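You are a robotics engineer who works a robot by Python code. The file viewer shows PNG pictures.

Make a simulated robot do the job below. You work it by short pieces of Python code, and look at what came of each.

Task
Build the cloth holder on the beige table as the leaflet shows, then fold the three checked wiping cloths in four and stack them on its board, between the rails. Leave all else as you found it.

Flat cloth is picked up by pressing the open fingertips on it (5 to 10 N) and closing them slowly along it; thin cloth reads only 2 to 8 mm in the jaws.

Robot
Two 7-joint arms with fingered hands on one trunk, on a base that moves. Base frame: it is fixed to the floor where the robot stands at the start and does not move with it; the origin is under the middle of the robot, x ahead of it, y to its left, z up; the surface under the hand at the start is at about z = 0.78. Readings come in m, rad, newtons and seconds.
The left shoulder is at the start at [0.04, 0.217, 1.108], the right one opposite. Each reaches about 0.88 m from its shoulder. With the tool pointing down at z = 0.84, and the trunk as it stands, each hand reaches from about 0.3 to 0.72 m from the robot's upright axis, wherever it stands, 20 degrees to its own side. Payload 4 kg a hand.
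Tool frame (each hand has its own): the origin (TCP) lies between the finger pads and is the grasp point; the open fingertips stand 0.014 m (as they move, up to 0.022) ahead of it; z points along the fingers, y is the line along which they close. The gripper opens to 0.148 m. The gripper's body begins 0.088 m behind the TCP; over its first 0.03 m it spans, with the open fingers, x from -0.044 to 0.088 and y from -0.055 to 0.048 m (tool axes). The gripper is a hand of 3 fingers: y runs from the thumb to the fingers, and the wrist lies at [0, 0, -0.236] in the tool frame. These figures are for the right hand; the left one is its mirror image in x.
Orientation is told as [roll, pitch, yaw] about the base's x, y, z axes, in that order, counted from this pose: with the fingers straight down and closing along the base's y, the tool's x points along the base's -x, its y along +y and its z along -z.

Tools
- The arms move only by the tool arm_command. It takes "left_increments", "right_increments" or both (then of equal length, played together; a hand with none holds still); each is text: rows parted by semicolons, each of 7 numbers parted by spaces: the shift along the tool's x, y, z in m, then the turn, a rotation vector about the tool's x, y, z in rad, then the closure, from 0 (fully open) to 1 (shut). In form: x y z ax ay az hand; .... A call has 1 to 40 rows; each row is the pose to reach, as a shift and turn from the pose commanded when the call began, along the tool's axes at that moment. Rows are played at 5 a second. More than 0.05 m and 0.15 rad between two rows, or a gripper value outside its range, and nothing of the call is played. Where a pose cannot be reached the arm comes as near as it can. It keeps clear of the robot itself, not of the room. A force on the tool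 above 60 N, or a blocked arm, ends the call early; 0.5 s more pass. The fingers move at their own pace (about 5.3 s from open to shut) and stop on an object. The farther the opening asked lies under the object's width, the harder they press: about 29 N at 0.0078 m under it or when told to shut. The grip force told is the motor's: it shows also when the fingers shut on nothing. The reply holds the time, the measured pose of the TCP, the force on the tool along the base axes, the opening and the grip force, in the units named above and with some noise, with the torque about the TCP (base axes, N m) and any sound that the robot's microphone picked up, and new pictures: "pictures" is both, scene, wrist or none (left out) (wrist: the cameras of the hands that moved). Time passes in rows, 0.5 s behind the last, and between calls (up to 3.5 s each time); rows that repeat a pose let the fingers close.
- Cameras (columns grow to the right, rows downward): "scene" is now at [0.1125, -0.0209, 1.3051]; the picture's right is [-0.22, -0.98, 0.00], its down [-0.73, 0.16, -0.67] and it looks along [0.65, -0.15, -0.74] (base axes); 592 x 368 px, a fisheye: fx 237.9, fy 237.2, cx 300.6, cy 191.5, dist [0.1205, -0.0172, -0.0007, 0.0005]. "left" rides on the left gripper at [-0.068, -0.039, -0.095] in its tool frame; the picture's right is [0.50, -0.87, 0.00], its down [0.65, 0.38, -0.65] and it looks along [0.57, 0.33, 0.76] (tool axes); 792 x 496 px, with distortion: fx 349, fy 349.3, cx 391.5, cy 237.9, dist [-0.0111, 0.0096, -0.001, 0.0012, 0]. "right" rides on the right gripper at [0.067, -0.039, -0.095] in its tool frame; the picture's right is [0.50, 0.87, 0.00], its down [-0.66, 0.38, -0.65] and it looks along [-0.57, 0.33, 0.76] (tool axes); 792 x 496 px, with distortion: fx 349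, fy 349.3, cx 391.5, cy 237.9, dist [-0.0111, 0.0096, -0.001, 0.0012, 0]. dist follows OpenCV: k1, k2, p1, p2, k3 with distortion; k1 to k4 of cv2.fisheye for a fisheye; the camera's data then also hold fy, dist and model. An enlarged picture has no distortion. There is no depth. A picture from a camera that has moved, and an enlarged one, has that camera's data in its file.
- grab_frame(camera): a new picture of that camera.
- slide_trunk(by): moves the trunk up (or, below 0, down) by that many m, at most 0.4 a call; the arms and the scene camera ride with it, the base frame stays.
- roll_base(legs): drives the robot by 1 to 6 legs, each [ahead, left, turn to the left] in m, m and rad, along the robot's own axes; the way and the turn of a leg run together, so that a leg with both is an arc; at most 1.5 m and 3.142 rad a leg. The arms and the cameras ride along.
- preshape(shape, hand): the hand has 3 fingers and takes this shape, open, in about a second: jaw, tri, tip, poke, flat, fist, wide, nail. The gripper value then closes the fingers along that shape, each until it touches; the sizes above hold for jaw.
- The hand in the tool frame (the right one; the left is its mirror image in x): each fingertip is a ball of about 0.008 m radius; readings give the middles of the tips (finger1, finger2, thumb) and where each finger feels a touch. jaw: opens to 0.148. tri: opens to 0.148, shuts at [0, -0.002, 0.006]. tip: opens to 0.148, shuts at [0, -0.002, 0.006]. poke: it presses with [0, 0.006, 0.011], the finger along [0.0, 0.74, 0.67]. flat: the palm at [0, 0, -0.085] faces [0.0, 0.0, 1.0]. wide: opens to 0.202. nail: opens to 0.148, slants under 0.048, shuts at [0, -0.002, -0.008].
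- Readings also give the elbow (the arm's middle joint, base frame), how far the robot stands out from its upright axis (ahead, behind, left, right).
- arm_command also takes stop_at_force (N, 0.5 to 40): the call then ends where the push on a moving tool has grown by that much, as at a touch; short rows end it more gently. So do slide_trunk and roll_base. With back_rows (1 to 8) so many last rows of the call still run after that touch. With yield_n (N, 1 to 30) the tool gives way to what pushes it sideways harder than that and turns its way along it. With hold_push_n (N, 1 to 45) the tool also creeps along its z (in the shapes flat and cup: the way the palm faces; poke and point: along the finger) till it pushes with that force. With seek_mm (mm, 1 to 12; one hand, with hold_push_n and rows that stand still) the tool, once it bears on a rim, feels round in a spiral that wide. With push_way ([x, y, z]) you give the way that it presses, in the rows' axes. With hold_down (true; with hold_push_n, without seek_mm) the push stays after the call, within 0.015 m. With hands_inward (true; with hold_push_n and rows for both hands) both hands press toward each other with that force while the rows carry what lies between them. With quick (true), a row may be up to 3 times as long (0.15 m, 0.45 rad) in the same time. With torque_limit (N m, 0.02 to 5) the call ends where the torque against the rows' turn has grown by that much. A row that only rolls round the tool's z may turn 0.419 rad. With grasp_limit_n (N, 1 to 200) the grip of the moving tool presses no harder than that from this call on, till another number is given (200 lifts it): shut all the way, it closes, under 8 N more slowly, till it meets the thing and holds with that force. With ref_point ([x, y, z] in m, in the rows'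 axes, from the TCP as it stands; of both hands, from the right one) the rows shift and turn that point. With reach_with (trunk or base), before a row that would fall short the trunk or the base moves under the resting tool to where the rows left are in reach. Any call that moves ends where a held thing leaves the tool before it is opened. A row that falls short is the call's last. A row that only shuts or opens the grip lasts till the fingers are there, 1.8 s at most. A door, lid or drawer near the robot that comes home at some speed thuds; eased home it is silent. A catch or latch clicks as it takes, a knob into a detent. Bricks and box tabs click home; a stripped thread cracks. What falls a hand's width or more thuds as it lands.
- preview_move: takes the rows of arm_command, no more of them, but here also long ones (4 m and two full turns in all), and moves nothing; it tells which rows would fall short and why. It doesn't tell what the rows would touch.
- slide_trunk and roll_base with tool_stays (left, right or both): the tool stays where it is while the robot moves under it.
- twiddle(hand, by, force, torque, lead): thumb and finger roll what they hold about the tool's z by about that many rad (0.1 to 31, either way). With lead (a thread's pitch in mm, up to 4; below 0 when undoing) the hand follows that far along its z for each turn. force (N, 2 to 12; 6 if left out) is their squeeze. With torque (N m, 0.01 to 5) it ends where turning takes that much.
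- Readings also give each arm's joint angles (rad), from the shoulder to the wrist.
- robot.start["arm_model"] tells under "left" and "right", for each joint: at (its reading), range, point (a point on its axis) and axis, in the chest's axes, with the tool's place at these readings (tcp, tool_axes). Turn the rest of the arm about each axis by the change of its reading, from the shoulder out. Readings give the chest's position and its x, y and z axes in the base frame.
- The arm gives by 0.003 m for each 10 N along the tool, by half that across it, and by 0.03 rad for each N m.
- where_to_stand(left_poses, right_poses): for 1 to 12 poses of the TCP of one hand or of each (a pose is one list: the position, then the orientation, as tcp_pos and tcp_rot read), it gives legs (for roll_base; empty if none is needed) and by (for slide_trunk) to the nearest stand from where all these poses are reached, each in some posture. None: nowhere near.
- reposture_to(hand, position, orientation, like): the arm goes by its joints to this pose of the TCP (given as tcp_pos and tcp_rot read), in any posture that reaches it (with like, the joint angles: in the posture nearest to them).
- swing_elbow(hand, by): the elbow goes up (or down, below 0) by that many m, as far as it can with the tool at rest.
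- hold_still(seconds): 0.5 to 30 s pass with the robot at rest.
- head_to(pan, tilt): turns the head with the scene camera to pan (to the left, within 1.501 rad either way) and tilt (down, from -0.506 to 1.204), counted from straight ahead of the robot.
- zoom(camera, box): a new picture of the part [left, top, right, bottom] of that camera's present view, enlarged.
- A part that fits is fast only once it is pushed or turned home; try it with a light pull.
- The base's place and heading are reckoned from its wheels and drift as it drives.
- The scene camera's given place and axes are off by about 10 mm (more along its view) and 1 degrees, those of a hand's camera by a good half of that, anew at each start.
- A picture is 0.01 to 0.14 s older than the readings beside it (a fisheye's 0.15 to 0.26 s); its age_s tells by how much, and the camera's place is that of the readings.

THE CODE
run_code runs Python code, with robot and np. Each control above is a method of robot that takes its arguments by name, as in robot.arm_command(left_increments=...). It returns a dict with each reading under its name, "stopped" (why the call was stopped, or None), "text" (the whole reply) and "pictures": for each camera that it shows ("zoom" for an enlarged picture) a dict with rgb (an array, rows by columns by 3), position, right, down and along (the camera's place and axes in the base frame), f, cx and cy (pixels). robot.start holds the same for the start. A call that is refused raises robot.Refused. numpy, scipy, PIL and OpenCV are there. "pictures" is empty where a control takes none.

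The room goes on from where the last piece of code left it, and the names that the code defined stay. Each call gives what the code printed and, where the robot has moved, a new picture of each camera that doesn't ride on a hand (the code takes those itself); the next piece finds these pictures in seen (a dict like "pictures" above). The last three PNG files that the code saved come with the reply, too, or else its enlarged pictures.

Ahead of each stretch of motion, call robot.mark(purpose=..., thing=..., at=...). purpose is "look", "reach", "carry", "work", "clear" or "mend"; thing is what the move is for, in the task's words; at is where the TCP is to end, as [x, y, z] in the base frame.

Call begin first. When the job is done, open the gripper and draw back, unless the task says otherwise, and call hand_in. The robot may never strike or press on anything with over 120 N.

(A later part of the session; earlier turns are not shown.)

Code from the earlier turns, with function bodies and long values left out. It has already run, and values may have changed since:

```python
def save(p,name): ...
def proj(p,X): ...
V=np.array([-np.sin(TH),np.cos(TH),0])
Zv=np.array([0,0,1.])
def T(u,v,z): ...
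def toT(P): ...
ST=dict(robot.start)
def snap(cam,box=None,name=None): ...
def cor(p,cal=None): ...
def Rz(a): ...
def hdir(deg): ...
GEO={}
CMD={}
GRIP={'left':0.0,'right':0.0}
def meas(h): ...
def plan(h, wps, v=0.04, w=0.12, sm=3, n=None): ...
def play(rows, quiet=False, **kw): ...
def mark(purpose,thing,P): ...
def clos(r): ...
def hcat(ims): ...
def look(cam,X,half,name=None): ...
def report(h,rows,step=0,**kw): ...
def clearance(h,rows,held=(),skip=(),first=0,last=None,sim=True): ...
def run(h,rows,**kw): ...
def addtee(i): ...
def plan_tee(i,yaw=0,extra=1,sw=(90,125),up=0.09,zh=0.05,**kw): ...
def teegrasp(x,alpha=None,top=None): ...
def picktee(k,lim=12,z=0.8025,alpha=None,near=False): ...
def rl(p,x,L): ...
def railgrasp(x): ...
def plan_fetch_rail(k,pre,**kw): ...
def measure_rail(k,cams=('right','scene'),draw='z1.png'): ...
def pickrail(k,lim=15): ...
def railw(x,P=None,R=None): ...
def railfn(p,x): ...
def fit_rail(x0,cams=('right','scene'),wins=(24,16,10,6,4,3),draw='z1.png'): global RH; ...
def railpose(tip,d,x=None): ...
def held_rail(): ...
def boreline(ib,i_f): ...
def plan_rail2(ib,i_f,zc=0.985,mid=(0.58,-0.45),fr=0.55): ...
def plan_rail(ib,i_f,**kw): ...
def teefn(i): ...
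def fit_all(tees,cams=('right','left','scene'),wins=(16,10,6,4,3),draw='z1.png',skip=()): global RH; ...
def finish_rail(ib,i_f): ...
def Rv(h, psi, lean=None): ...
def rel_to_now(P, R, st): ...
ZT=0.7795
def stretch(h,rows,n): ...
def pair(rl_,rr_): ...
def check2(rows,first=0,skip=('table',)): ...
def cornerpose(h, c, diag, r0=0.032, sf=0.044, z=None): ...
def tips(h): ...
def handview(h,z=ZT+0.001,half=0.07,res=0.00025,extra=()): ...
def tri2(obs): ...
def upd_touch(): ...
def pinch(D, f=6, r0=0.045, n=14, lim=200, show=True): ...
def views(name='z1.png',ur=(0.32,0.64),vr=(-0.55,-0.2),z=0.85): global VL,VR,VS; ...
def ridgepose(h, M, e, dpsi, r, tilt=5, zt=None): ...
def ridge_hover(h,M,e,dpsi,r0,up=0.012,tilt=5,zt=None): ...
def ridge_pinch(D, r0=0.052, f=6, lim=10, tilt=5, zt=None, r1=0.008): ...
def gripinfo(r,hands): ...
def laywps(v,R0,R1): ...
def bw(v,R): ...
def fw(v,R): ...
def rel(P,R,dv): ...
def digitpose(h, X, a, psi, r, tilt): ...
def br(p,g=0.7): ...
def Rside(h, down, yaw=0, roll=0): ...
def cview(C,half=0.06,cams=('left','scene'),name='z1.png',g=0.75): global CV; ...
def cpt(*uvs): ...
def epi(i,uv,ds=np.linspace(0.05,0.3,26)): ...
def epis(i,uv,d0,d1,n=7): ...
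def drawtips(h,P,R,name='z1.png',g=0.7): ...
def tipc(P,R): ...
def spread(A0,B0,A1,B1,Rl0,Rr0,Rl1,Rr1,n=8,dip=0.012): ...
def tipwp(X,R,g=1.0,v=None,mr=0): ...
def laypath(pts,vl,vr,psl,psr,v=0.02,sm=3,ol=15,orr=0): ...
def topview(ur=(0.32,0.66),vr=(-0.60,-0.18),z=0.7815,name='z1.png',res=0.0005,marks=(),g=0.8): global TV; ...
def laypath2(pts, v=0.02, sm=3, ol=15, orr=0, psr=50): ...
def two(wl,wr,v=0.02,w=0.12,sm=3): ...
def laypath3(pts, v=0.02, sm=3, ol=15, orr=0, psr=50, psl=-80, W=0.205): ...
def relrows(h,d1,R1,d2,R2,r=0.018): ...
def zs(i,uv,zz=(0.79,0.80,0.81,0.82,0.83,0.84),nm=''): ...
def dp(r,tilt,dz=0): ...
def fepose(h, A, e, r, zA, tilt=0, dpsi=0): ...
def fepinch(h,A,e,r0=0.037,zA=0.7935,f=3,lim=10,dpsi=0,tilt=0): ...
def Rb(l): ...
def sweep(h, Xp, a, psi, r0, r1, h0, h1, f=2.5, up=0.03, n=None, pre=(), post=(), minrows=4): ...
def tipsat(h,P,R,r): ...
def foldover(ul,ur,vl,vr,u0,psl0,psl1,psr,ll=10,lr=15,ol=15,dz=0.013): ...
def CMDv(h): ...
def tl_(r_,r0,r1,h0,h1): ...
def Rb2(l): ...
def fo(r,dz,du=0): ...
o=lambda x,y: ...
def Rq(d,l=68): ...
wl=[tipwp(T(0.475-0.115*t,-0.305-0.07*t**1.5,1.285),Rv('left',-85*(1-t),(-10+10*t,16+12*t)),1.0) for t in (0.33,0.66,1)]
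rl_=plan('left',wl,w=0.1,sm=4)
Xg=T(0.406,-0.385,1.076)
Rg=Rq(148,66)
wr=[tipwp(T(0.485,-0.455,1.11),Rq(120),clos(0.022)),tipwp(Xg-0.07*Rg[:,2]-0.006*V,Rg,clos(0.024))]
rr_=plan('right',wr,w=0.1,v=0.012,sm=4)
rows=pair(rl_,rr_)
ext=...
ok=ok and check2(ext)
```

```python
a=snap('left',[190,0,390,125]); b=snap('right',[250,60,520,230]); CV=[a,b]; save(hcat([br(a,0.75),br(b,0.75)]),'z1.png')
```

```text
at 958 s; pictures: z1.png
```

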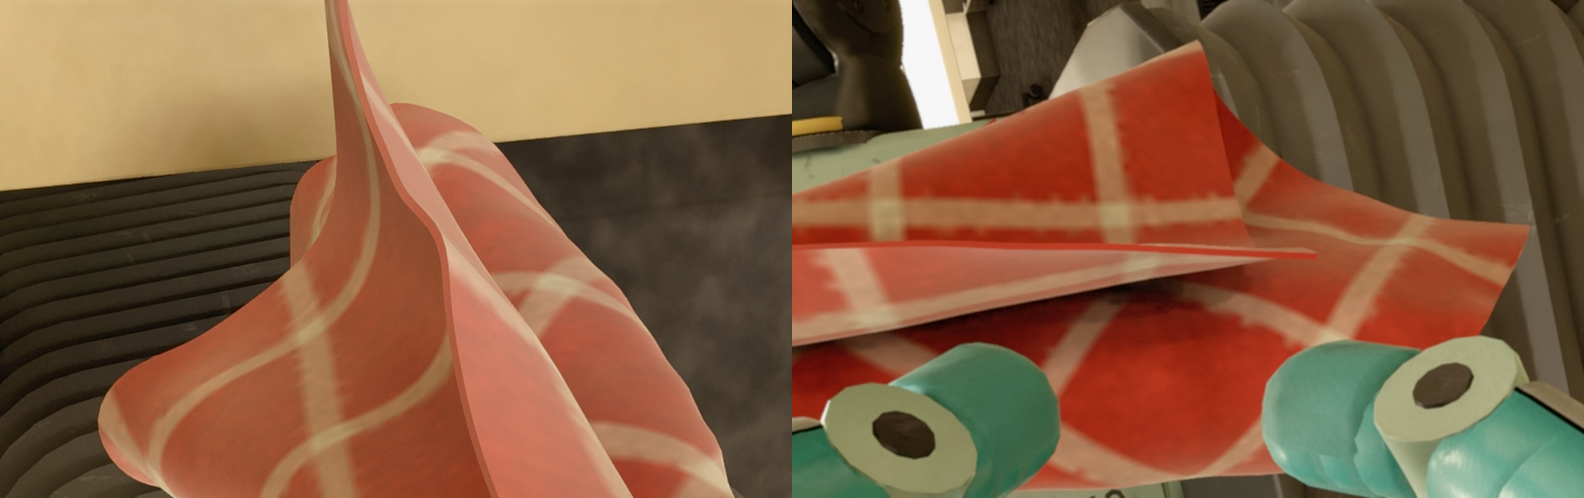

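```python
print('corner',cpt((335,-8),(1315,255)))
print('edge s1',cpt((362,60),(1160,248)))
print('edge s2',cpt((402,192),(840,246)))
print('cross2',cpt((445,232),(878,318)))
print('cam',np.round(toT(b['position']),3))
epis(1,(1315,255),0.12,0.18,7); epis(1,(1160,248),0.12,0.18,7)
print([np.round(t,3) for t in tips('right')])
```

```text
corner (array([ 0.4068, -0.3974,  1.0487]), array([0.0011, 0.0011]))
edge s1 (array([ 0.4   , -0.3916,  1.0775]), array([0.0007, 0.0007]))
edge s2 (array([ 0.3906, -0.3803,  1.1335]), array([0.0013, 0.0013]))
cross2 (array([ 0.3827, -0.3904,  1.1291]), array([0.0017, 0.0017]))
cam [ 0.581 -0.408  1.145]
(1315, 255)
      [ 333 -625] [ 0.482 -0.402  1.088]
      [ 335 -529] [ 0.473 -0.401  1.083]
      [ 337 -440] [ 0.464 -0.401  1.078]
      [ 339 -359] [ 0.455 -0.4    1.074]
      [ 341 -283] [ 0.447 -0.4    1.069]
      [ 342 -214] [ 0.438 -0.4    1.065]
      [ 344 -149] [ 0.429 -0.399  1.06 ]
(1160, 248)
      [ 338 -578] [ 0.476 -0.397  1.103]
      [ 341 -475] [ 0.466 -0.396  1.1  ]
      [ 343 -381] [ 0.457 -0.396  1.097]
      [ 345 -294] [ 0.447 -0.395  1.094]
      [ 347 -213] [ 0.438 -0.394  1.09 ]
      [ 349 -138] [ 0.429 -0.393  1.087]
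      [351 -68] [ 0.419 -0.392  1.084]
[array([ 0.475, -0.419,  1.086]), array([ 0.45 , -0.445,  1.104]), array([ 0.461, -0.411,  1.123])]
at 958 s; pictures: none, as the robot has not moved
```

```python
a=snap('left',[170,0,370,20]); b=snap('right',[200,60,520,230]); CV=[a,b]; save(hcat([br(a,0.75),br(b,0.75)]),'z1.png'); print(a['rgb'].shape)
```

```text
(498, 792, 3)
at 958 s; pictures: z1.png
```

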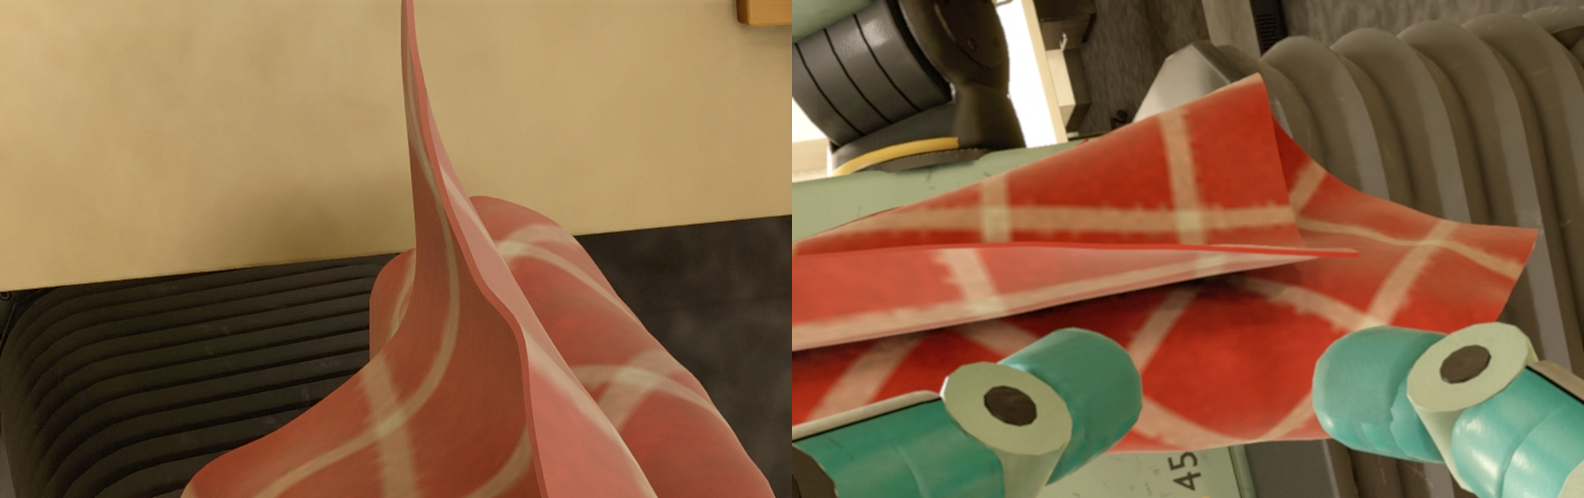

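```python
print('corner',cpt((407,-15),(1357,254)))
print('edge s1',cpt((422,85),(1215,248)))
print('edge s2',cpt((443,170),(955,245)))
print('cross1',cpt((445,170),(1195,262)))
a2=snap('left',[120,0,440,10]); save(br(a2,0.75),'z1.png')
print(np.round(proj(cor(a2),np.array([T(0.429,-0.399,1.06),T(0.407,-0.397,1.049)]))))
```

```text
corner (array([ 0.4225, -0.3976,  1.0567]), array([0.0015, 0.0015]))
edge s1 (array([ 0.4105, -0.3904,  1.0832]), array([0.0009, 0.0009]))
edge s2 (array([ 0.4057, -0.3797,  1.1337]), array([0.0011, 0.0011]))
cross1 (array([ 0.3981, -0.3916,  1.0844]), array([0.0008, 0.0008]))
[[386. -36.]
 [385.  53.]]
at 958 s; pictures: z1.png
```

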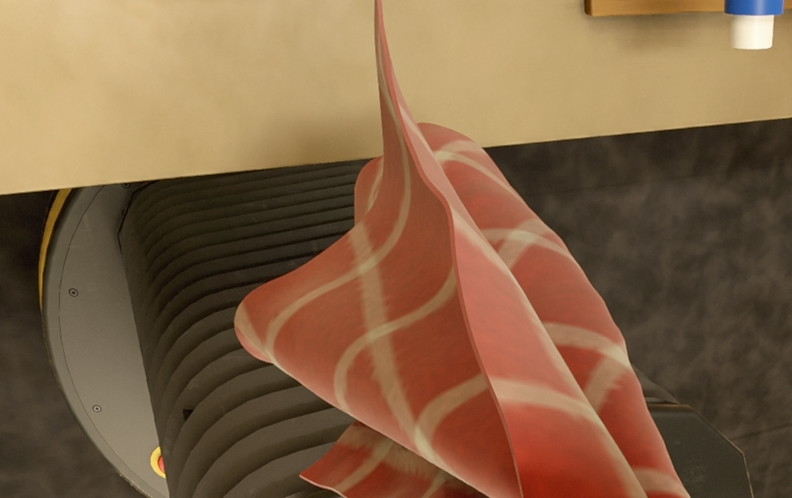

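```python
Rg=Rq(160,68); r0=0.024; Xg=T(0.4055,-0.389,1.073); Pr,Rr=CMD['right']; off=meas('right')[0]-Pr; print(np.round(toT(off),4)); Pg=Xg-0.006*Rg[:,2]-off
rr_=plan('right',[(Pg+0.043*hdir(-6)+0.012*Zv,Rq(156,67),clos(r0),0.01),(Pg,Rg,clos(r0),0.008)],sm=3); print(report('right',rr_),clearance('right',rr_))
r=run('right',rr_); print([np.round(t,3) for t in tips('right')])
cview(T(0.408,-0.393,1.073),half=0.04,cams=('right','left'),g=0.7)
```

```text
[ 0.0012 -0.0003 -0.0002]
{'n': 13, 'q': array([ 1.51,  0.21, -1.28,  1.17, -1.39,  2.37, -1.81]), 'margin': 0.36, 'j': 6, 'err': 0.0005, 'elbz': 1.108, 'elb': array([ 0.44, -0.68,  1.11]), 'dq': 0.05, 'tcpz': 1.075} {}
right t=961.1 uvz [ 0.4102 -0.3907  1.0752] F [ 1.5  2.3 -1.6] w 0.0323 gf 0.0 q [ 1.51  0.21 -1.29  1.17 -1.4   2.38 -1.81] stopped: None
elbow [ 0.437 -0.678  1.11 ]
[array([ 0.416, -0.38 ,  1.054]), array([ 0.398, -0.411,  1.073]), array([ 0.402, -0.375,  1.092])]
[792, 792]
at 961 s; pictures: scene, z1.png
```

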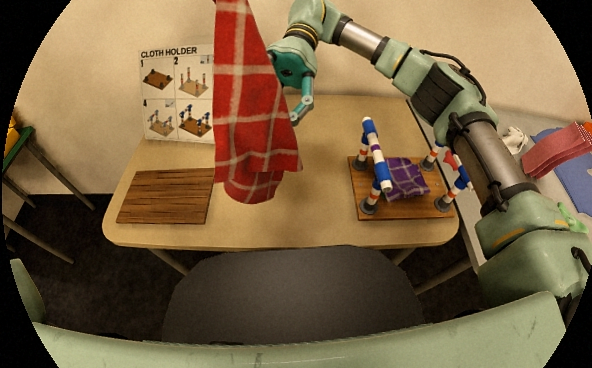

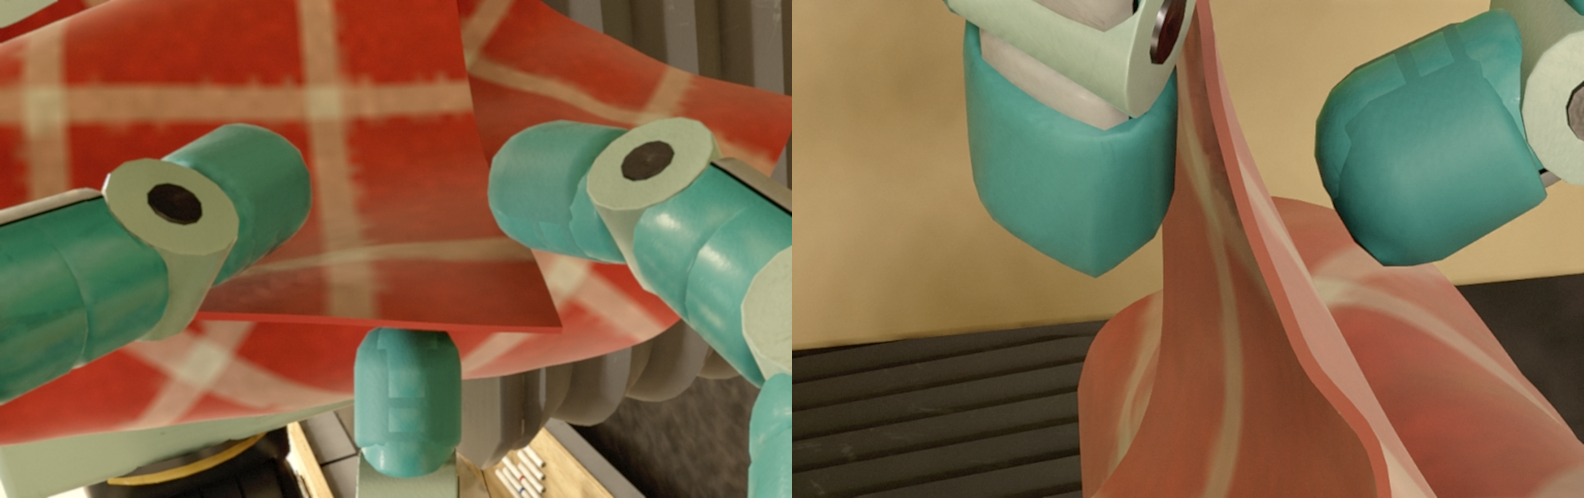

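```python
rs=np.linspace(r0,0.008,8)[1:]
rows_=[(Pg+(r0-x)/(r0-0.008)*(-0.003*V),Rg,min(clos(x),1)) for x in rs]; rows_+=[rows_[-1]]*2
r=play({'right':rows_},grasp_limit_n=10); gripinfo(r,['right'])
cview(T(0.408,-0.393,1.073),half=0.04,cams=('right','left'),g=0.7)
Pl,Rl=CMD['left']; Pr,Rr=CMD['right']
RlE=Rv('left',0,(-8,15)); RrE=Rv('right',10,(-8,-6))
A0,B0=tipc(Pl,Rl),tipc(Pr,Rr); print(np.linalg.norm(A0-B0))
A1,B1=T(0.56,-0.27,1.068),T(0.56,-0.487,1.065)
rows=spread(A0,B0,A1,B1,Rl,Rr,RlE,RrE,n=10,dip=0.008); ok=check2(rows)
print([round(float(np.linalg.norm(tipc(*a[:2])-tipc(*b[:2]))),3) for a,b in zip(rows['left'],rows['right'])])
```

```text
right t=964.4 uvz [ 0.4101 -0.393   1.0746] F [ 1.1  1.8 -1.3] w 0.0112 gf 10.2 q [ 1.51  0.22 -1.29  1.18 -1.4   2.38 -1.81] stopped: None
right [[0.0061, 0.0028, 0.0027], [-0.0079, 0.0053, 0.004], [0.0007, -0.0101, 0.0043]] gaps f1-f2 0.0143 f1-th 0.0141 f2-th 0.0176 None
[792, 792]
0.21701348118975367
hands (0.118, 24, 'pip', 'pip')
left {'n': 25, 'q': array([ 1.93,  0.62, -1.58,  1.56, -1.77,  1.77, -0.69]), 'margin': 0.71, 'j': 1, 'err': 0.0005, 'elbz': 1.233, 'elb': array([ 0.33, -0.01,  1.23]), 'dq': 0.03, 'tcpz': 1.074}
     {}
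right {'n': 25, 'q': array([ 1.88,  0.43, -1.46,  1.55, -2.08,  2.05, -0.69]), 'margin': 0.49, 'j': 6, 'err': 0.0008, 'elbz': 1.109, 'elb': array([ 0.41, -0.75,  1.23]), 'dq': 0.05, 'tcpz': 1.058}
     {}
every row is in reach
left fingertips at the last pose, as now bent (base frame): [[0.608, -0.132, 1.067], [0.595, -0.14, 1.066], [0.609, -0.143, 1.069]]
right fingertips at the last pose, as now bent (base frame): [[0.662, -0.353, 1.067], [0.647, -0.354, 1.065], [0.656, -0.34, 1.068]]
[0.217, 0.215, 0.213, 0.212, 0.211, 0.21, 0.21, 0.209, 0.209, 0.209, 0.209, 0.209, 0.209, 0.209, 0.209, 0.209, 0.209, 0.21, 0.21, 0.211, 0.212, 0.213, 0.215, 0.217, 0.217]
at 965 s; pictures: scene, z1.png
```

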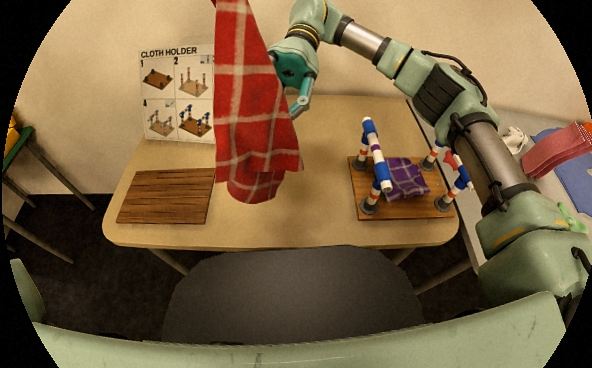

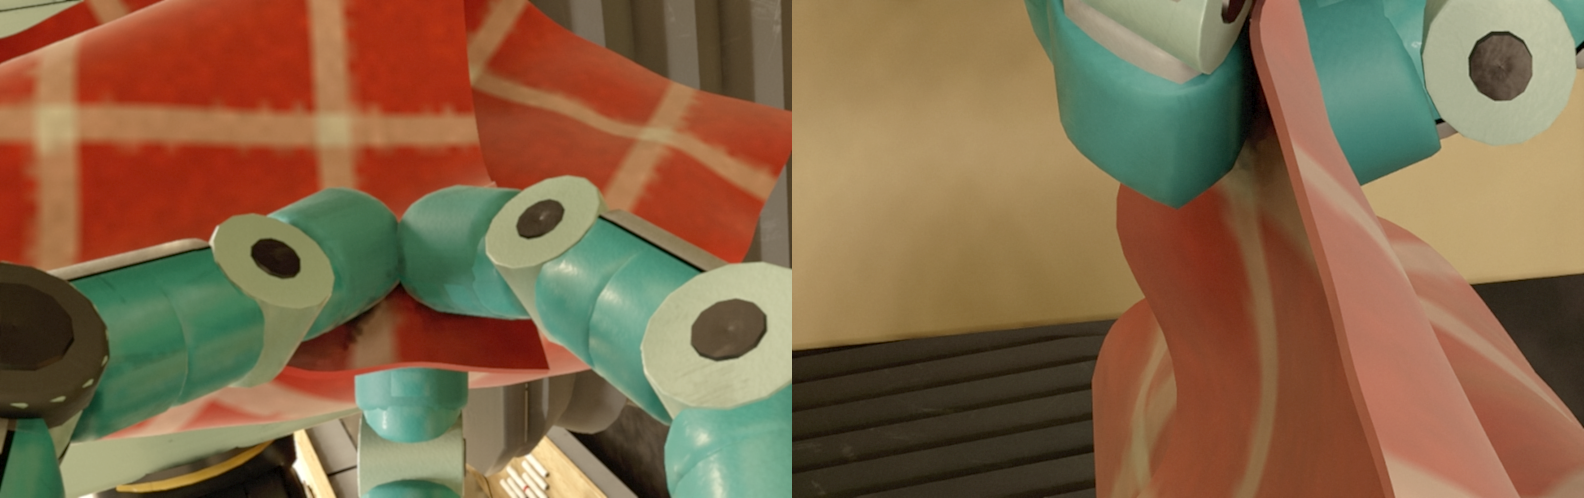

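```python
mark('mend','red wiping cloth: spread it by two corners',rows['right'][-1][0])
r=play(rows); gripinfo(r,['left','right'])
views(ur=(0.50,0.62),vr=(-0.55,-0.22),z=1.10)
print(np.round(toT(tipc(*meas('left'))),4),np.round(toT(tipc(*meas('right'))),4))
```

```text
off by left 0.0042 0.008
left t=970.2 uvz [ 0.5567 -0.2689  1.0703] F [ 0.2 -4.9  1. ] w 0.0079 gf 10.5 q [ 1.93  0.62 -1.58  1.55 -1.78  1.78 -0.7 ] stopped: None
right t=970.2 uvz [ 0.559  -0.4865  1.0697] F [-1.2  4.5  0.6] w 0.0112 gf 9.9 q [ 1.88  0.43 -1.46  1.56 -2.06  2.04 -0.68] stopped: None
left [[-0.0068, 0.0003, 0.0028], [0.0096, 0.0034, 0.0035], [-0.0002, -0.0078, 0.0048]] gaps f1-f2 0.0167 f1-th 0.0106 f2-th 0.0149 None
right [[0.0069, 0.0, 0.0021], [-0.0095, 0.0032, 0.0025], [-0.0006, -0.011, 0.0035]] gaps f1-f2 0.0167 f1-th 0.0134 f2-th 0.0168 None
[ 0.5576 -0.2705  1.0646] [ 0.5598 -0.4858  1.0638]
at 971 s; pictures: scene, z1.png
```

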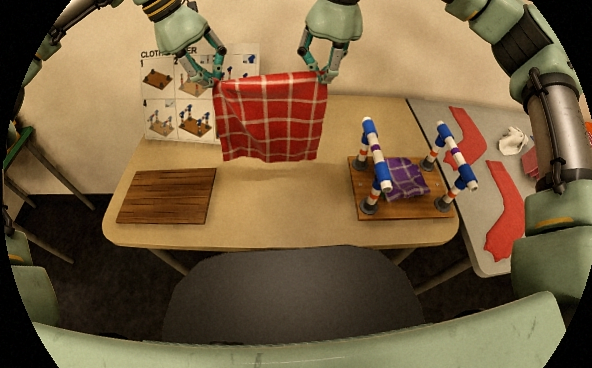

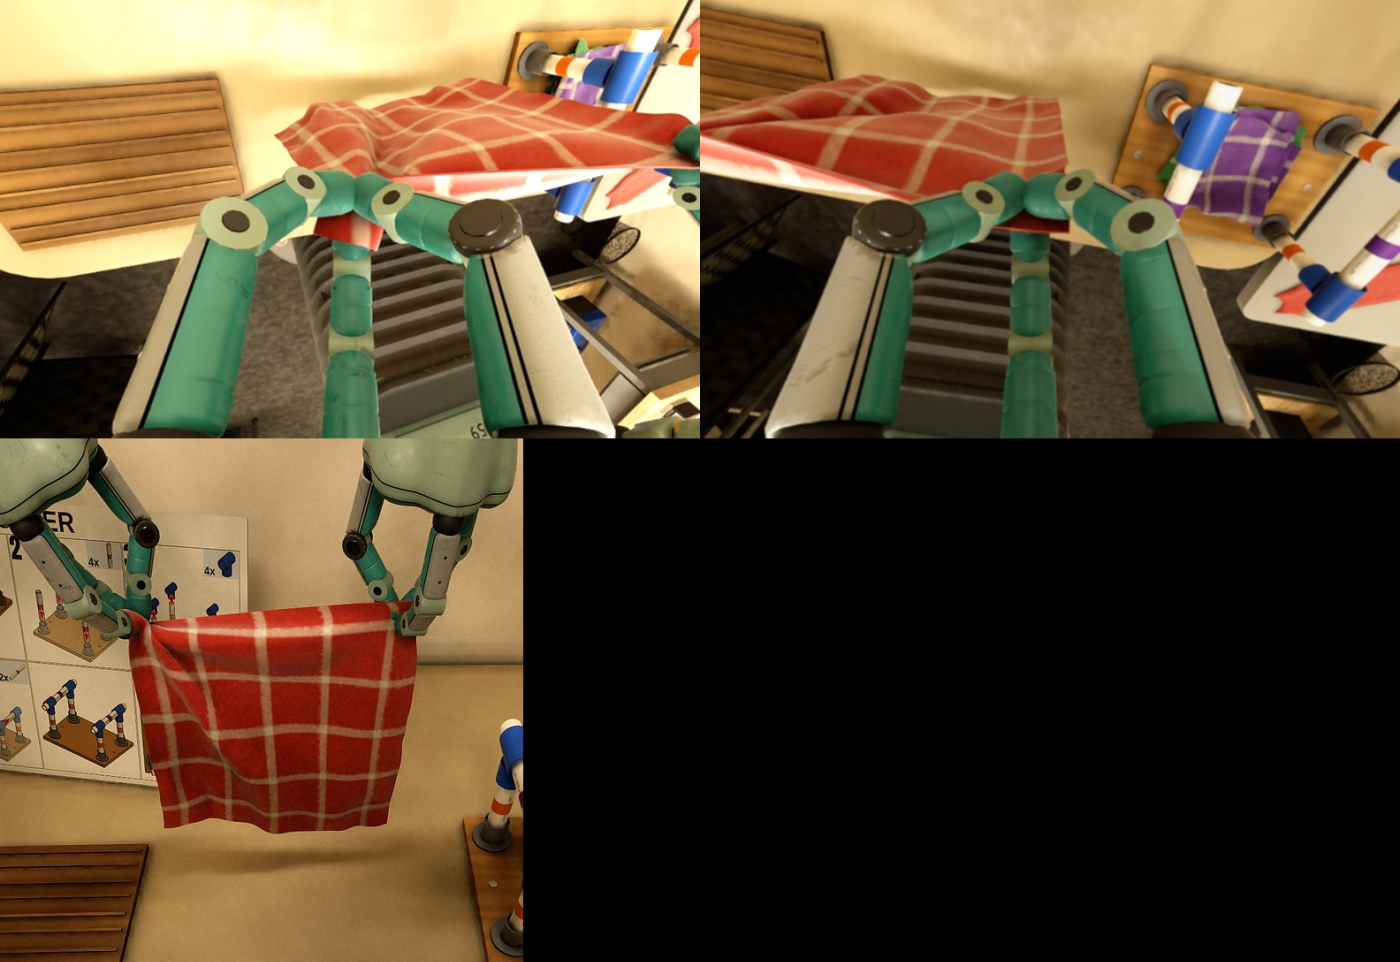

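```python
pts=[(0.575,1.03,1.027,-8,-8,-0.279,0.012),(0.53,0.967,0.964,-6,-6,-0.283),(0.448,0.908,0.905,-2,-2,-0.286),(0.362,0.873,0.87,2,2,-0.287)]
rows=laypath3(pts,v=0.016,ol=13,psl=0,psr=10,orr=-5,W=0.211); ok=check2(rows)
cl=clearance('right',rows['right']); 
if ok and min([v[0] for k,v in cl.items()]+[1])>0.012:
    mark('work','red wiping cloth: lay its lower half for the first fold',rows['right'][-1][0])
    r=play(rows); gripinfo(r,['left','right'])
    topview(); pL=snap('left'); pR=snap('right'); save(hcat([pL['rgb'],pR['rgb']]),'z2.png')
else: print(cl)
```

```text
hands (0.108, 23, 'pip', 'pip')
left {'n': 24, 'q': array([ 1.57,  0.81, -1.63,  2.34, -2.01,  1.54, -0.04]), 'margin': 0.18, 'j': 4, 'err': 0.0005, 'elbz': 1.12, 'elb': array([0.3 , 0.04, 1.12]), 'dq': 0.05, 'tcpz': 0.879}
     {}
right {'n': 24, 'q': array([ 1.44,  0.54, -1.46,  2.32, -2.24,  1.93, -0.01]), 'margin': 0.19, 'j': 4, 'err': 0.0005, 'elbz': 1.084, 'elb': array([ 0.41, -0.79,  1.08]), 'dq': 0.05, 'tcpz': 0.876}
     {'tee3': (0.041, 20, 'pip'), 'railL': (0.046, 23, 'pip'), 'post3': (0.049, 20, 'pip')}
every row is in reach
left fingertips at the last pose, as now bent (base frame): [[0.42, -0.194, 0.871], [0.407, -0.204, 0.872], [0.421, -0.205, 0.872]]
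right fingertips at the last pose, as now bent (base frame): [[0.472, -0.406, 0.873], [0.455, -0.407, 0.873], [0.466, -0.394, 0.872]]
  off by left 0.005 0.01
left t=977.6 uvz [ 0.3602 -0.2869  0.8744] F [ 0.5 -1.8  0.9] w 0.0079 gf 10.0 q [ 1.58  0.8  -1.65  2.33 -2.01  1.53 -0.04] stopped: None
right t=977.6 uvz [ 0.3625 -0.4987  0.8753] F [-0.   1.1  1.2] w 0.0109 gf 9.8 q [ 1.44  0.55 -1.46  2.31 -2.24  1.94 -0.02] stopped: None
left [[-0.0068, 0.0003, 0.0028], [0.0096, 0.0034, 0.0035], [-0.0002, -0.0078, 0.0048]] gaps f1-f2 0.0167 f1-th 0.0106 f2-th 0.0149 None
right [[0.0069, 0.0, 0.0021], [-0.0087, 0.0025, 0.0032], [0.0003, -0.01, 0.0039]] gaps f1-f2 0.0158 f1-th 0.0121 f2-th 0.0154 None
at 978 s; pictures: scene, z1.png, z2.png
```

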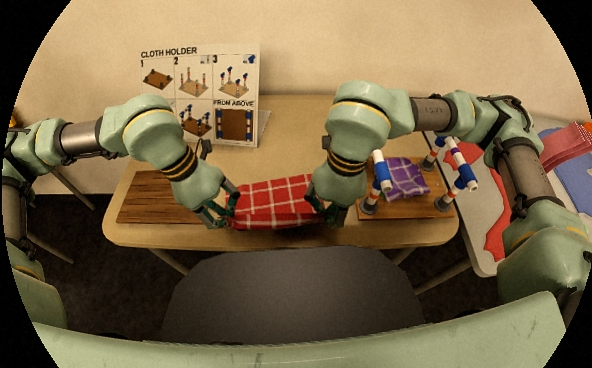

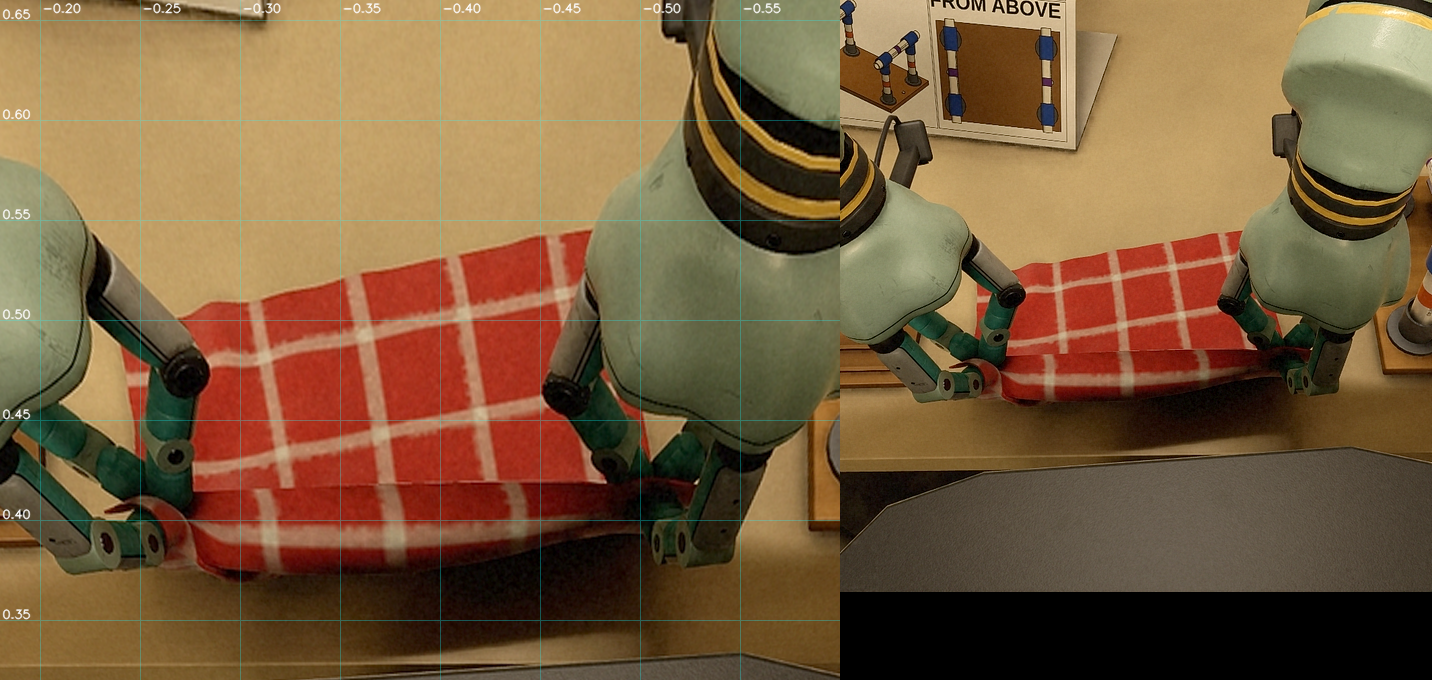

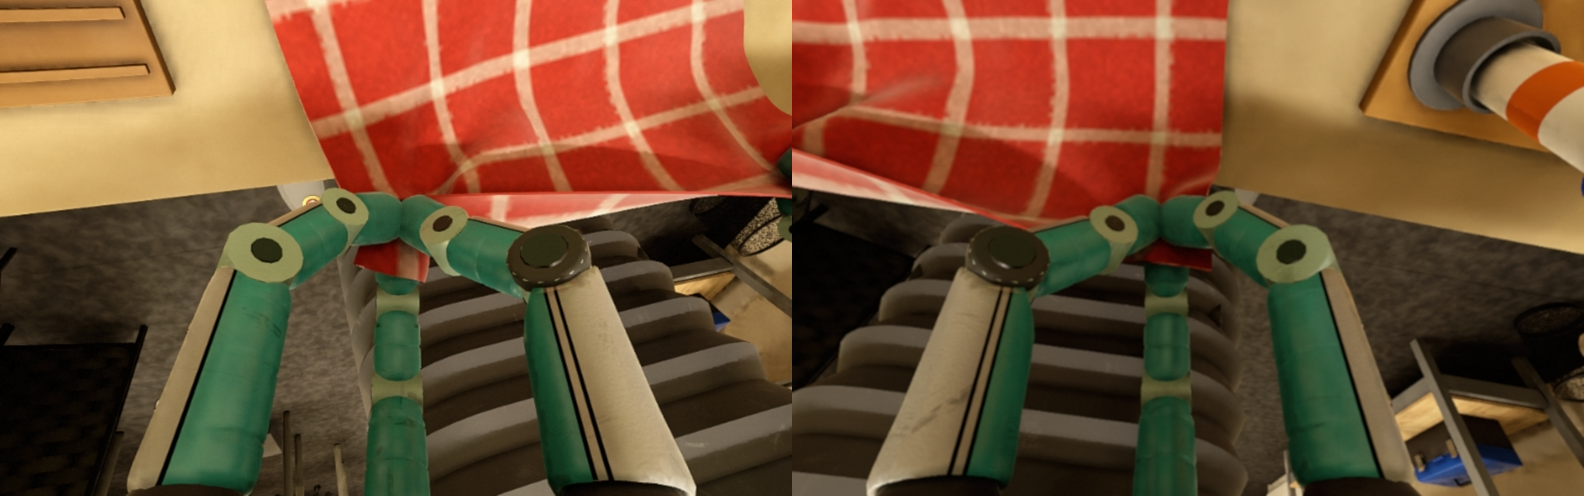

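```python
ah,bh=hdir(11),hdir(101)
XL=toT(T(0.498,-0.239,0)-0.018*ah-0.019*bh); XR=toT(T(0.548,-0.484,0)-0.018*ah+0.019*bh); print(XL,XR,np.linalg.norm(XL-XR))
L0=toT(tipc(*CMD['left'])); R0_=toT(tipc(*CMD['right']))
prof=((0.32,0.876,None),(0.68,0.854,None),(0.92,0.816,0.012),(1,0.80,0.008))
wl=[tipwp(T(L0[0]+(XL[0]+0.002-L0[0])*a,L0[1]+(XL[1]-L0[1])*a,z+0.003*(1-a)),Rv('left',-20*a,(4*a,13)),1.0,sp) for a,z,sp in prof]
wr=[tipwp(T(R0_[0]+(XR[0]-R0_[0])*a,R0_[1]+(XR[1]-R0_[1])*a,z-0.002*(1-a)-0.001),Rv('right',10+20*a,(4*a,-5)),1.0,sp) for a,z,sp in prof]
n=len(plan('right',wr,v=0.016,w=0.3,sm=3)); rows={'left':plan('left',wl,v=0.016,w=0.3,sm=3,n=n),'right':plan('right',wr,v=0.016,w=0.3,sm=3,n=n)}
print([round(float(np.linalg.norm(tipc(*a[:2])-tipc(*b[:2]))),3) for a,b in zip(rows['left'],rows['right'])])
ok=check2(rows)
if ok:
    mark('work','red wiping cloth: first fold',rows['right'][-1][0])
    r=play(rows); gripinfo(r,['left','right'])
    topview(); pL=snap('left'); pR=snap('right'); save(hcat([pL['rgb'],pR['rgb']]),'z2.png')
```

```text
[ 0.484  -0.2611  0.    ] [ 0.5267 -0.4688  0.    ] 0.2120519456684461
[0.211, 0.211, 0.211, 0.211, 0.211, 0.211, 0.211, 0.211, 0.211, 0.211, 0.211, 0.211, 0.211, 0.211, 0.211, 0.212, 0.212, 0.212]
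hands (0.099, 17, 'pip', 'pip')
left {'n': 18, 'q': array([ 1.5 ,  0.69, -1.75,  1.76, -1.89,  1.41, -0.82]), 'margin': 0.19, 'j': 4, 'err': 0.0006, 'elbz': 1.094, 'elb': array([0.33, 0.01, 1.09]), 'dq': 0.08, 'tcpz': 0.806}
     {'rack': (0.019, 17, 'pip')}
right {'n': 18, 'q': array([ 1.42,  0.39, -1.6 ,  1.57, -2.14,  1.71, -0.85]), 'margin': 0.2, 'j': 4, 'err': 0.0006, 'elbz': 1.071, 'elb': array([ 0.42, -0.74,  1.07]), 'dq': 0.07, 'tcpz': 0.805}
     {'tee3': (0.043, 0, 'pip'), 'railL': (0.046, 0, 'pip'), 'post3': (0.051, 1, 'pip')}
every row is in reach
left fingertips at the last pose, as now bent (base frame): [[0.537, -0.143, 0.798], [0.521, -0.147, 0.799], [0.534, -0.154, 0.8]]
right fingertips at the last pose, as now bent (base frame): [[0.626, -0.338, 0.802], [0.612, -0.344, 0.801], [0.616, -0.33, 0.801]]
  off by left 0.0043 0.007
left t=981.5 uvz [ 0.4844 -0.2601  0.802 ] F [ 0.5 -2.7  0.8] w 0.0079 gf 10.5 q [ 1.49  0.69 -1.74  1.76 -1.9   1.42 -0.83] stopped: None
right t=981.5 uvz [ 0.5272 -0.4688  0.8041] F [-1.   1.9  0.8] w 0.0112 gf 10.3 q [ 1.42  0.39 -1.6   1.57 -2.14  1.71 -0.86] stopped: None
left [[-0.0068, 0.0003, 0.0028], [0.0096, 0.0034, 0.0035], [-0.0002, -0.0078, 0.0048]] gaps f1-f2 0.0167 f1-th 0.0106 f2-th 0.0149 None
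right [[0.0069, 0.0, 0.0021], [-0.0083, 0.0028, 0.0031], [0.0003, -0.01, 0.0039]] gaps f1-f2 0.0155 f1-th 0.0121 f2-th 0.0154 None
at 982 s; pictures: scene, z1.png, z2.png
```

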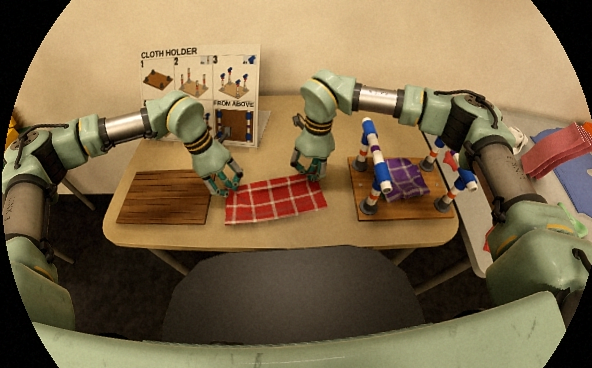

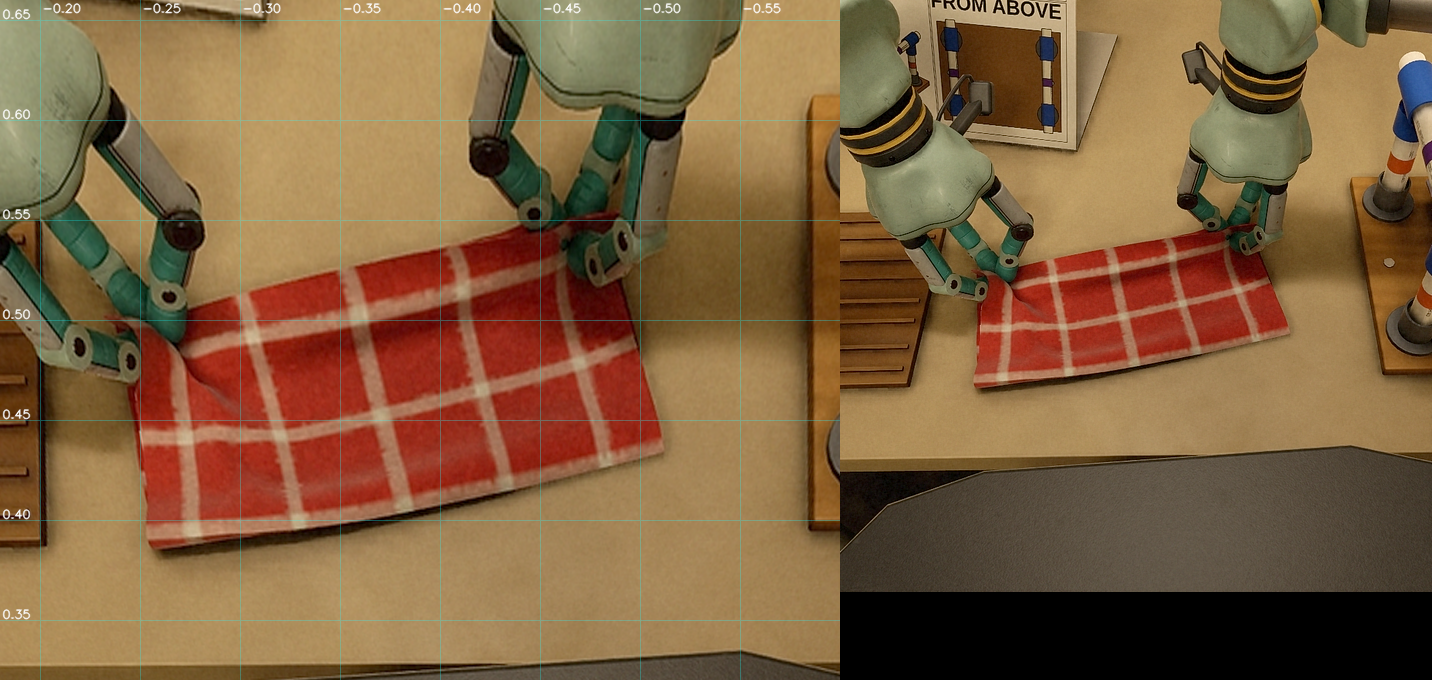

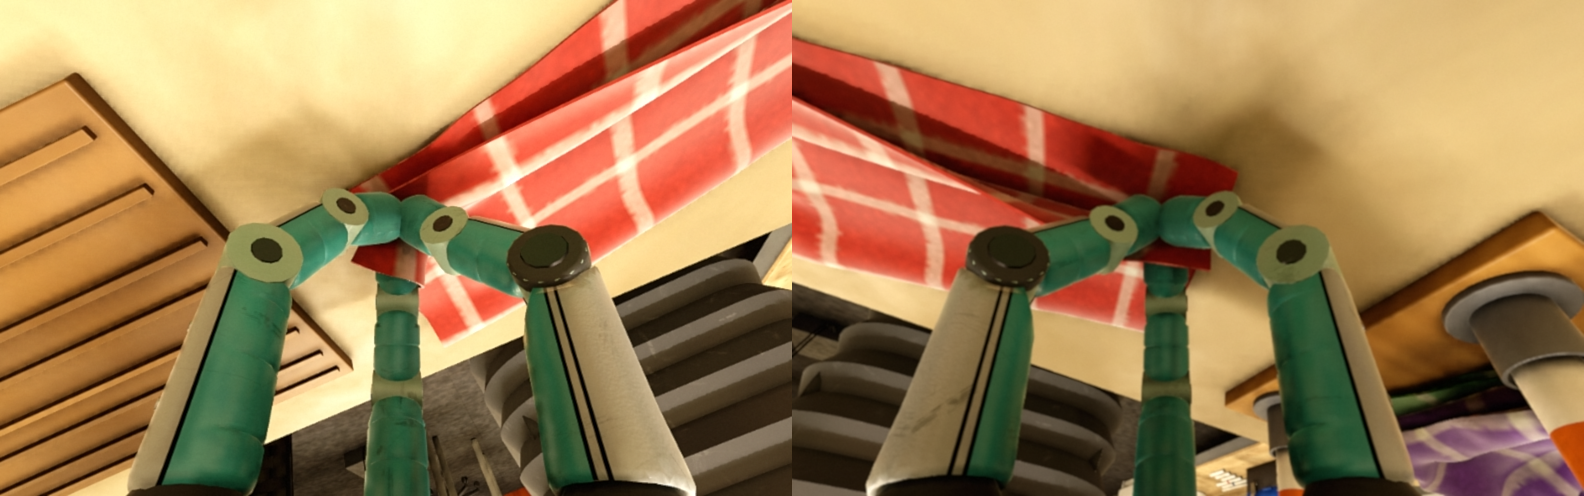

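```python
Pl,Rl=CMD['left']; Pr,Rr=CMD['right']; GRIP['left']=clos(0.013); GRIP['right']=clos(0.013)
M2=(0.489,-0.482); r0=0.045; e2=102
Ph,Rh=ridge_hover('left',M2,e2,-120,r0,up=0.018,tilt=9)
rl_=plan('left',[(Pl+0.002*Zv,Rl,clos(0.018),0.02,3),(Pl+0.017*ah+0.003*Zv,Rv('left',-20,(-4,13)),clos(0.018),0.004),(Pl+0.009*ah+0.055*Zv,Rv('left',-20,(-6,12)),clos(0.022),0.012),(T(0.485,-0.345,0.865),Rv('left',-20,(0,10)),clos(0.033),0.014),(T(0.492,-0.471,0.84),Rv('left',-18,(-1,9)),clos(r0),0.02),(Ph,Rh,clos(r0),0.012)],v=0.024,sm=2)
rr_=plan('right',[(Pr+0.002*Zv,Rr,clos(0.018),0.02,3),(Pr+0.02*ah+0.001*Zv,Rv('right',30,(-4,-5)),clos(0.018),0.005),(Pr+0.016*ah+0.06*Zv,Rv('right',28,(-4,-3)),clos(0.02),0.02),(T(0.545,-0.495,0.985),Rv('right',15),clos(0.022),0.026),(T(0.50,-0.71,1.04),Rv('right',-10,(0,0)),clos(0.022))],v=0.028,w=0.125,sm=2)
n=max(len(rl_),len(rr_)); rows={'left':rl_+[rl_[-1]]*(n-len(rl_)),'right':rr_+[rr_[-1]]*(n-len(rr_))}
ok=check2(rows)
Pe,Re=ridgepose('left',M2,e2+30,-120,0.012,9); Ps,Rs=ridgepose('left',M2,e2,-120,r0,9); print(clearance('left',rl_+[(Ps,Rs,clos(r0)),(Pe,Re,1.0)],first=len(rl_)))
```

```text
hands (0.094, 9, 'pip', 'pip')
left {'n': 30, 'q': array([ 1.51,  0.07, -1.72,  1.55, -2.08,  1.49, -0.36]), 'margin': 0.47, 'j': 2, 'err': 0.0006, 'elbz': 1.095, 'elb': array([ 0.41, -0.2 ,  1.1 ]), 'dq': 0.05, 'tcpz': 0.806}
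     {'rack': (0.017, 7, 'dip'), 'board': (0.039, 29, 'tip'), 'railL': (0.052, 29, 'pip'), 'tee2': (0.054, 29, 'cam')}
right {'n': 30, 'q': array([ 1.95,  0.93, -1.62,  1.79, -2.08,  2.22, -0.72]), 'margin': 0.61, 'j': 5, 'err': 0.001, 'elbz': 1.07, 'elb': array([ 0.31, -0.91,  1.21]), 'dq': 0.07, 'tcpz': 0.805}
     {'tee2': (0.055, 18, 'tip'), 'railL': (0.059, 18, 'tip')}
every row is in reach
left fingertips at the last pose, as now bent (base frame): [[0.599, -0.377, 0.814], [0.584, -0.382, 0.812], [0.597, -0.388, 0.814]]
right fingertips at the last pose, as now bent (base frame): [[0.653, -0.584, 1.037], [0.638, -0.579, 1.036], [0.651, -0.571, 1.035]]
{'other': (-0.058, 30, 'palm'), 'table': (0.003, 30, 'tip'), 'board': (0.031, 30, 'tip'), 'tee2': (0.054, 30, 'cam'), 'post2': (0.058, 30, 'cam')}
at 982 s; pictures: scene
```

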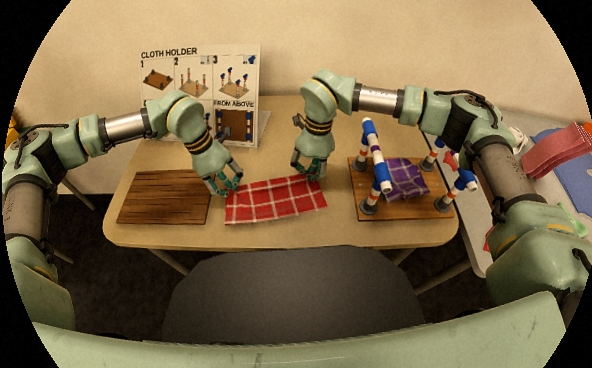

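```python
if ok:
    mark('reach','red wiping cloth: right end of the strip',Ph)
    r=play(rows)
    topview(name='z2.png'); save(handview('left',z=0.785,half=0.085),'z1.png'); print([np.round(t,3) for t in tips('left')])
```

```text
off by left 0.0033 0.004
left t=989.3 uvz [ 0.4927 -0.5044  0.8167] F [0.3 0.2 0.6] w 0.0733 gf 0.0 q [ 1.52  0.07 -1.72  1.54 -2.07  1.49 -0.37] stopped: None
right t=989.3 uvz [ 0.5013 -0.7105  1.0392] F [-0.7 -0.7  1.1] w 0.0274 gf 0.0 q [ 1.96  0.93 -1.62  1.78 -2.07  2.22 -0.72] stopped: None
[array([ 0.525, -0.477,  0.808]), array([ 0.451, -0.492,  0.807]), array([ 0.503, -0.549,  0.818])]
at 989 s; pictures: scene, z2.png, z1.png
```

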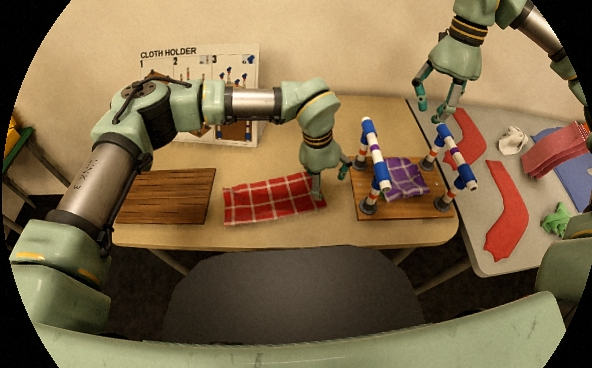

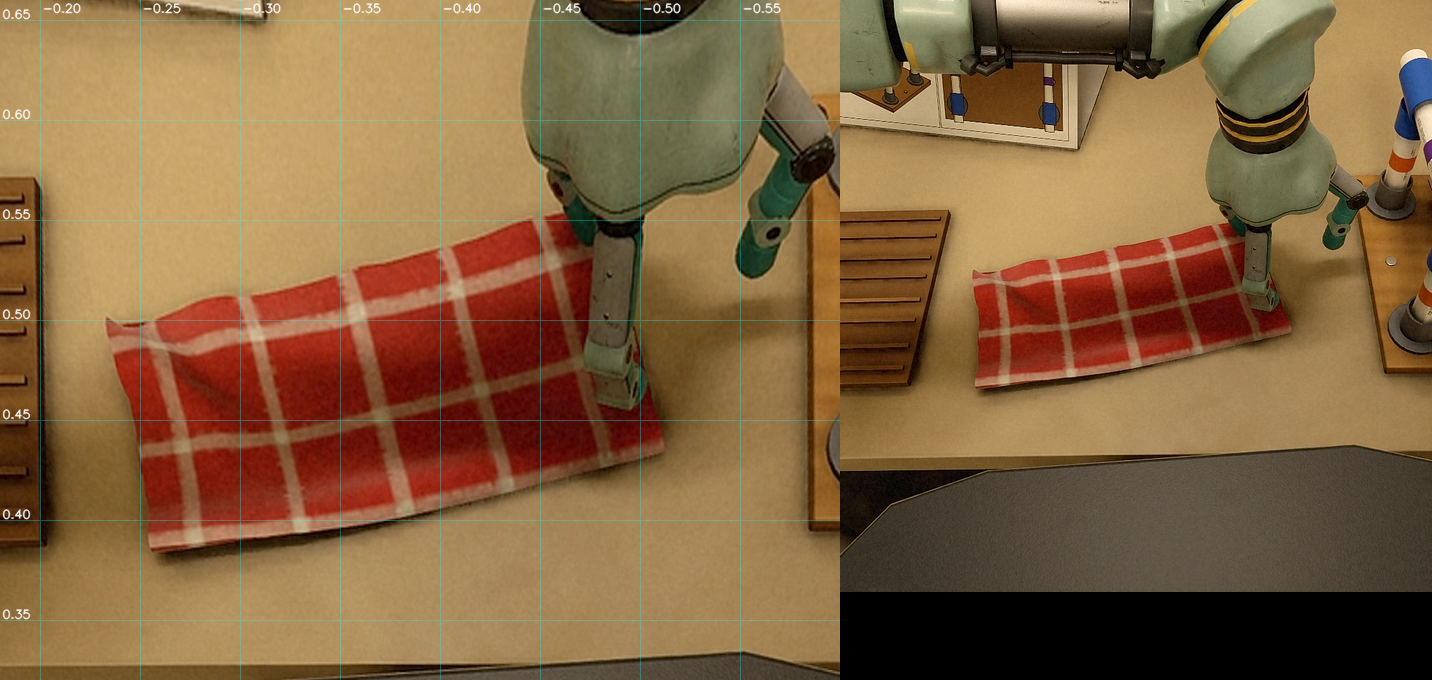

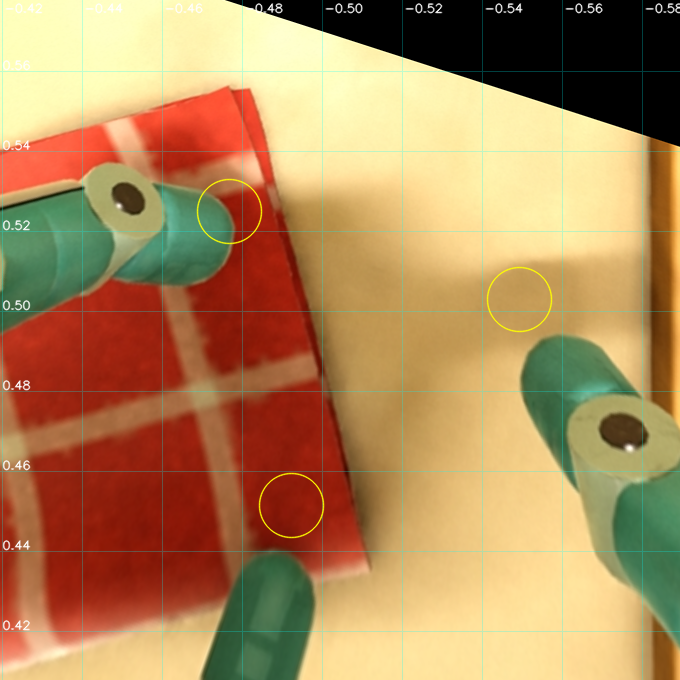

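```python
M2=(0.4925,-0.4785); e2=104
mark('work','red wiping cloth: pinch the strip end',T(0.4925,-0.484,0.797))
r=ridge_pinch({'left':(M2,e2,-120,30)},r0=r0,tilt=9,zt=ZT+0.0155)
cview(T(0.49,-0.465,0.80),half=0.08,cams=('left','scene'),g=0.7); topview(name='z2.png'); print([np.round(t,3) for t in tips('left')])
```

```text
{'left': array([0. , 0. , 0.7])}
left t=995.3 uvz [ 0.4961 -0.4836  0.7965] F [1.2 0.8 5.6] w 0.0073 gf 10.4 q [ 1.46  0.11 -1.71  1.62 -2.26  1.54  0.24] stopped: None
left [[-0.0085, 0.003, 0.0034], [0.0096, 0.0059, 0.0049], [0.0003, -0.0087, 0.0051]] gaps f1-f2 0.0184 f1-th 0.0147 f2-th 0.0173 None
[792, 592]
[array([ 0.5  , -0.476,  0.793]), array([ 0.486, -0.487,  0.791]), array([ 0.502, -0.49 ,  0.793])]
at 995 s; pictures: scene, z1.png, z2.png
```

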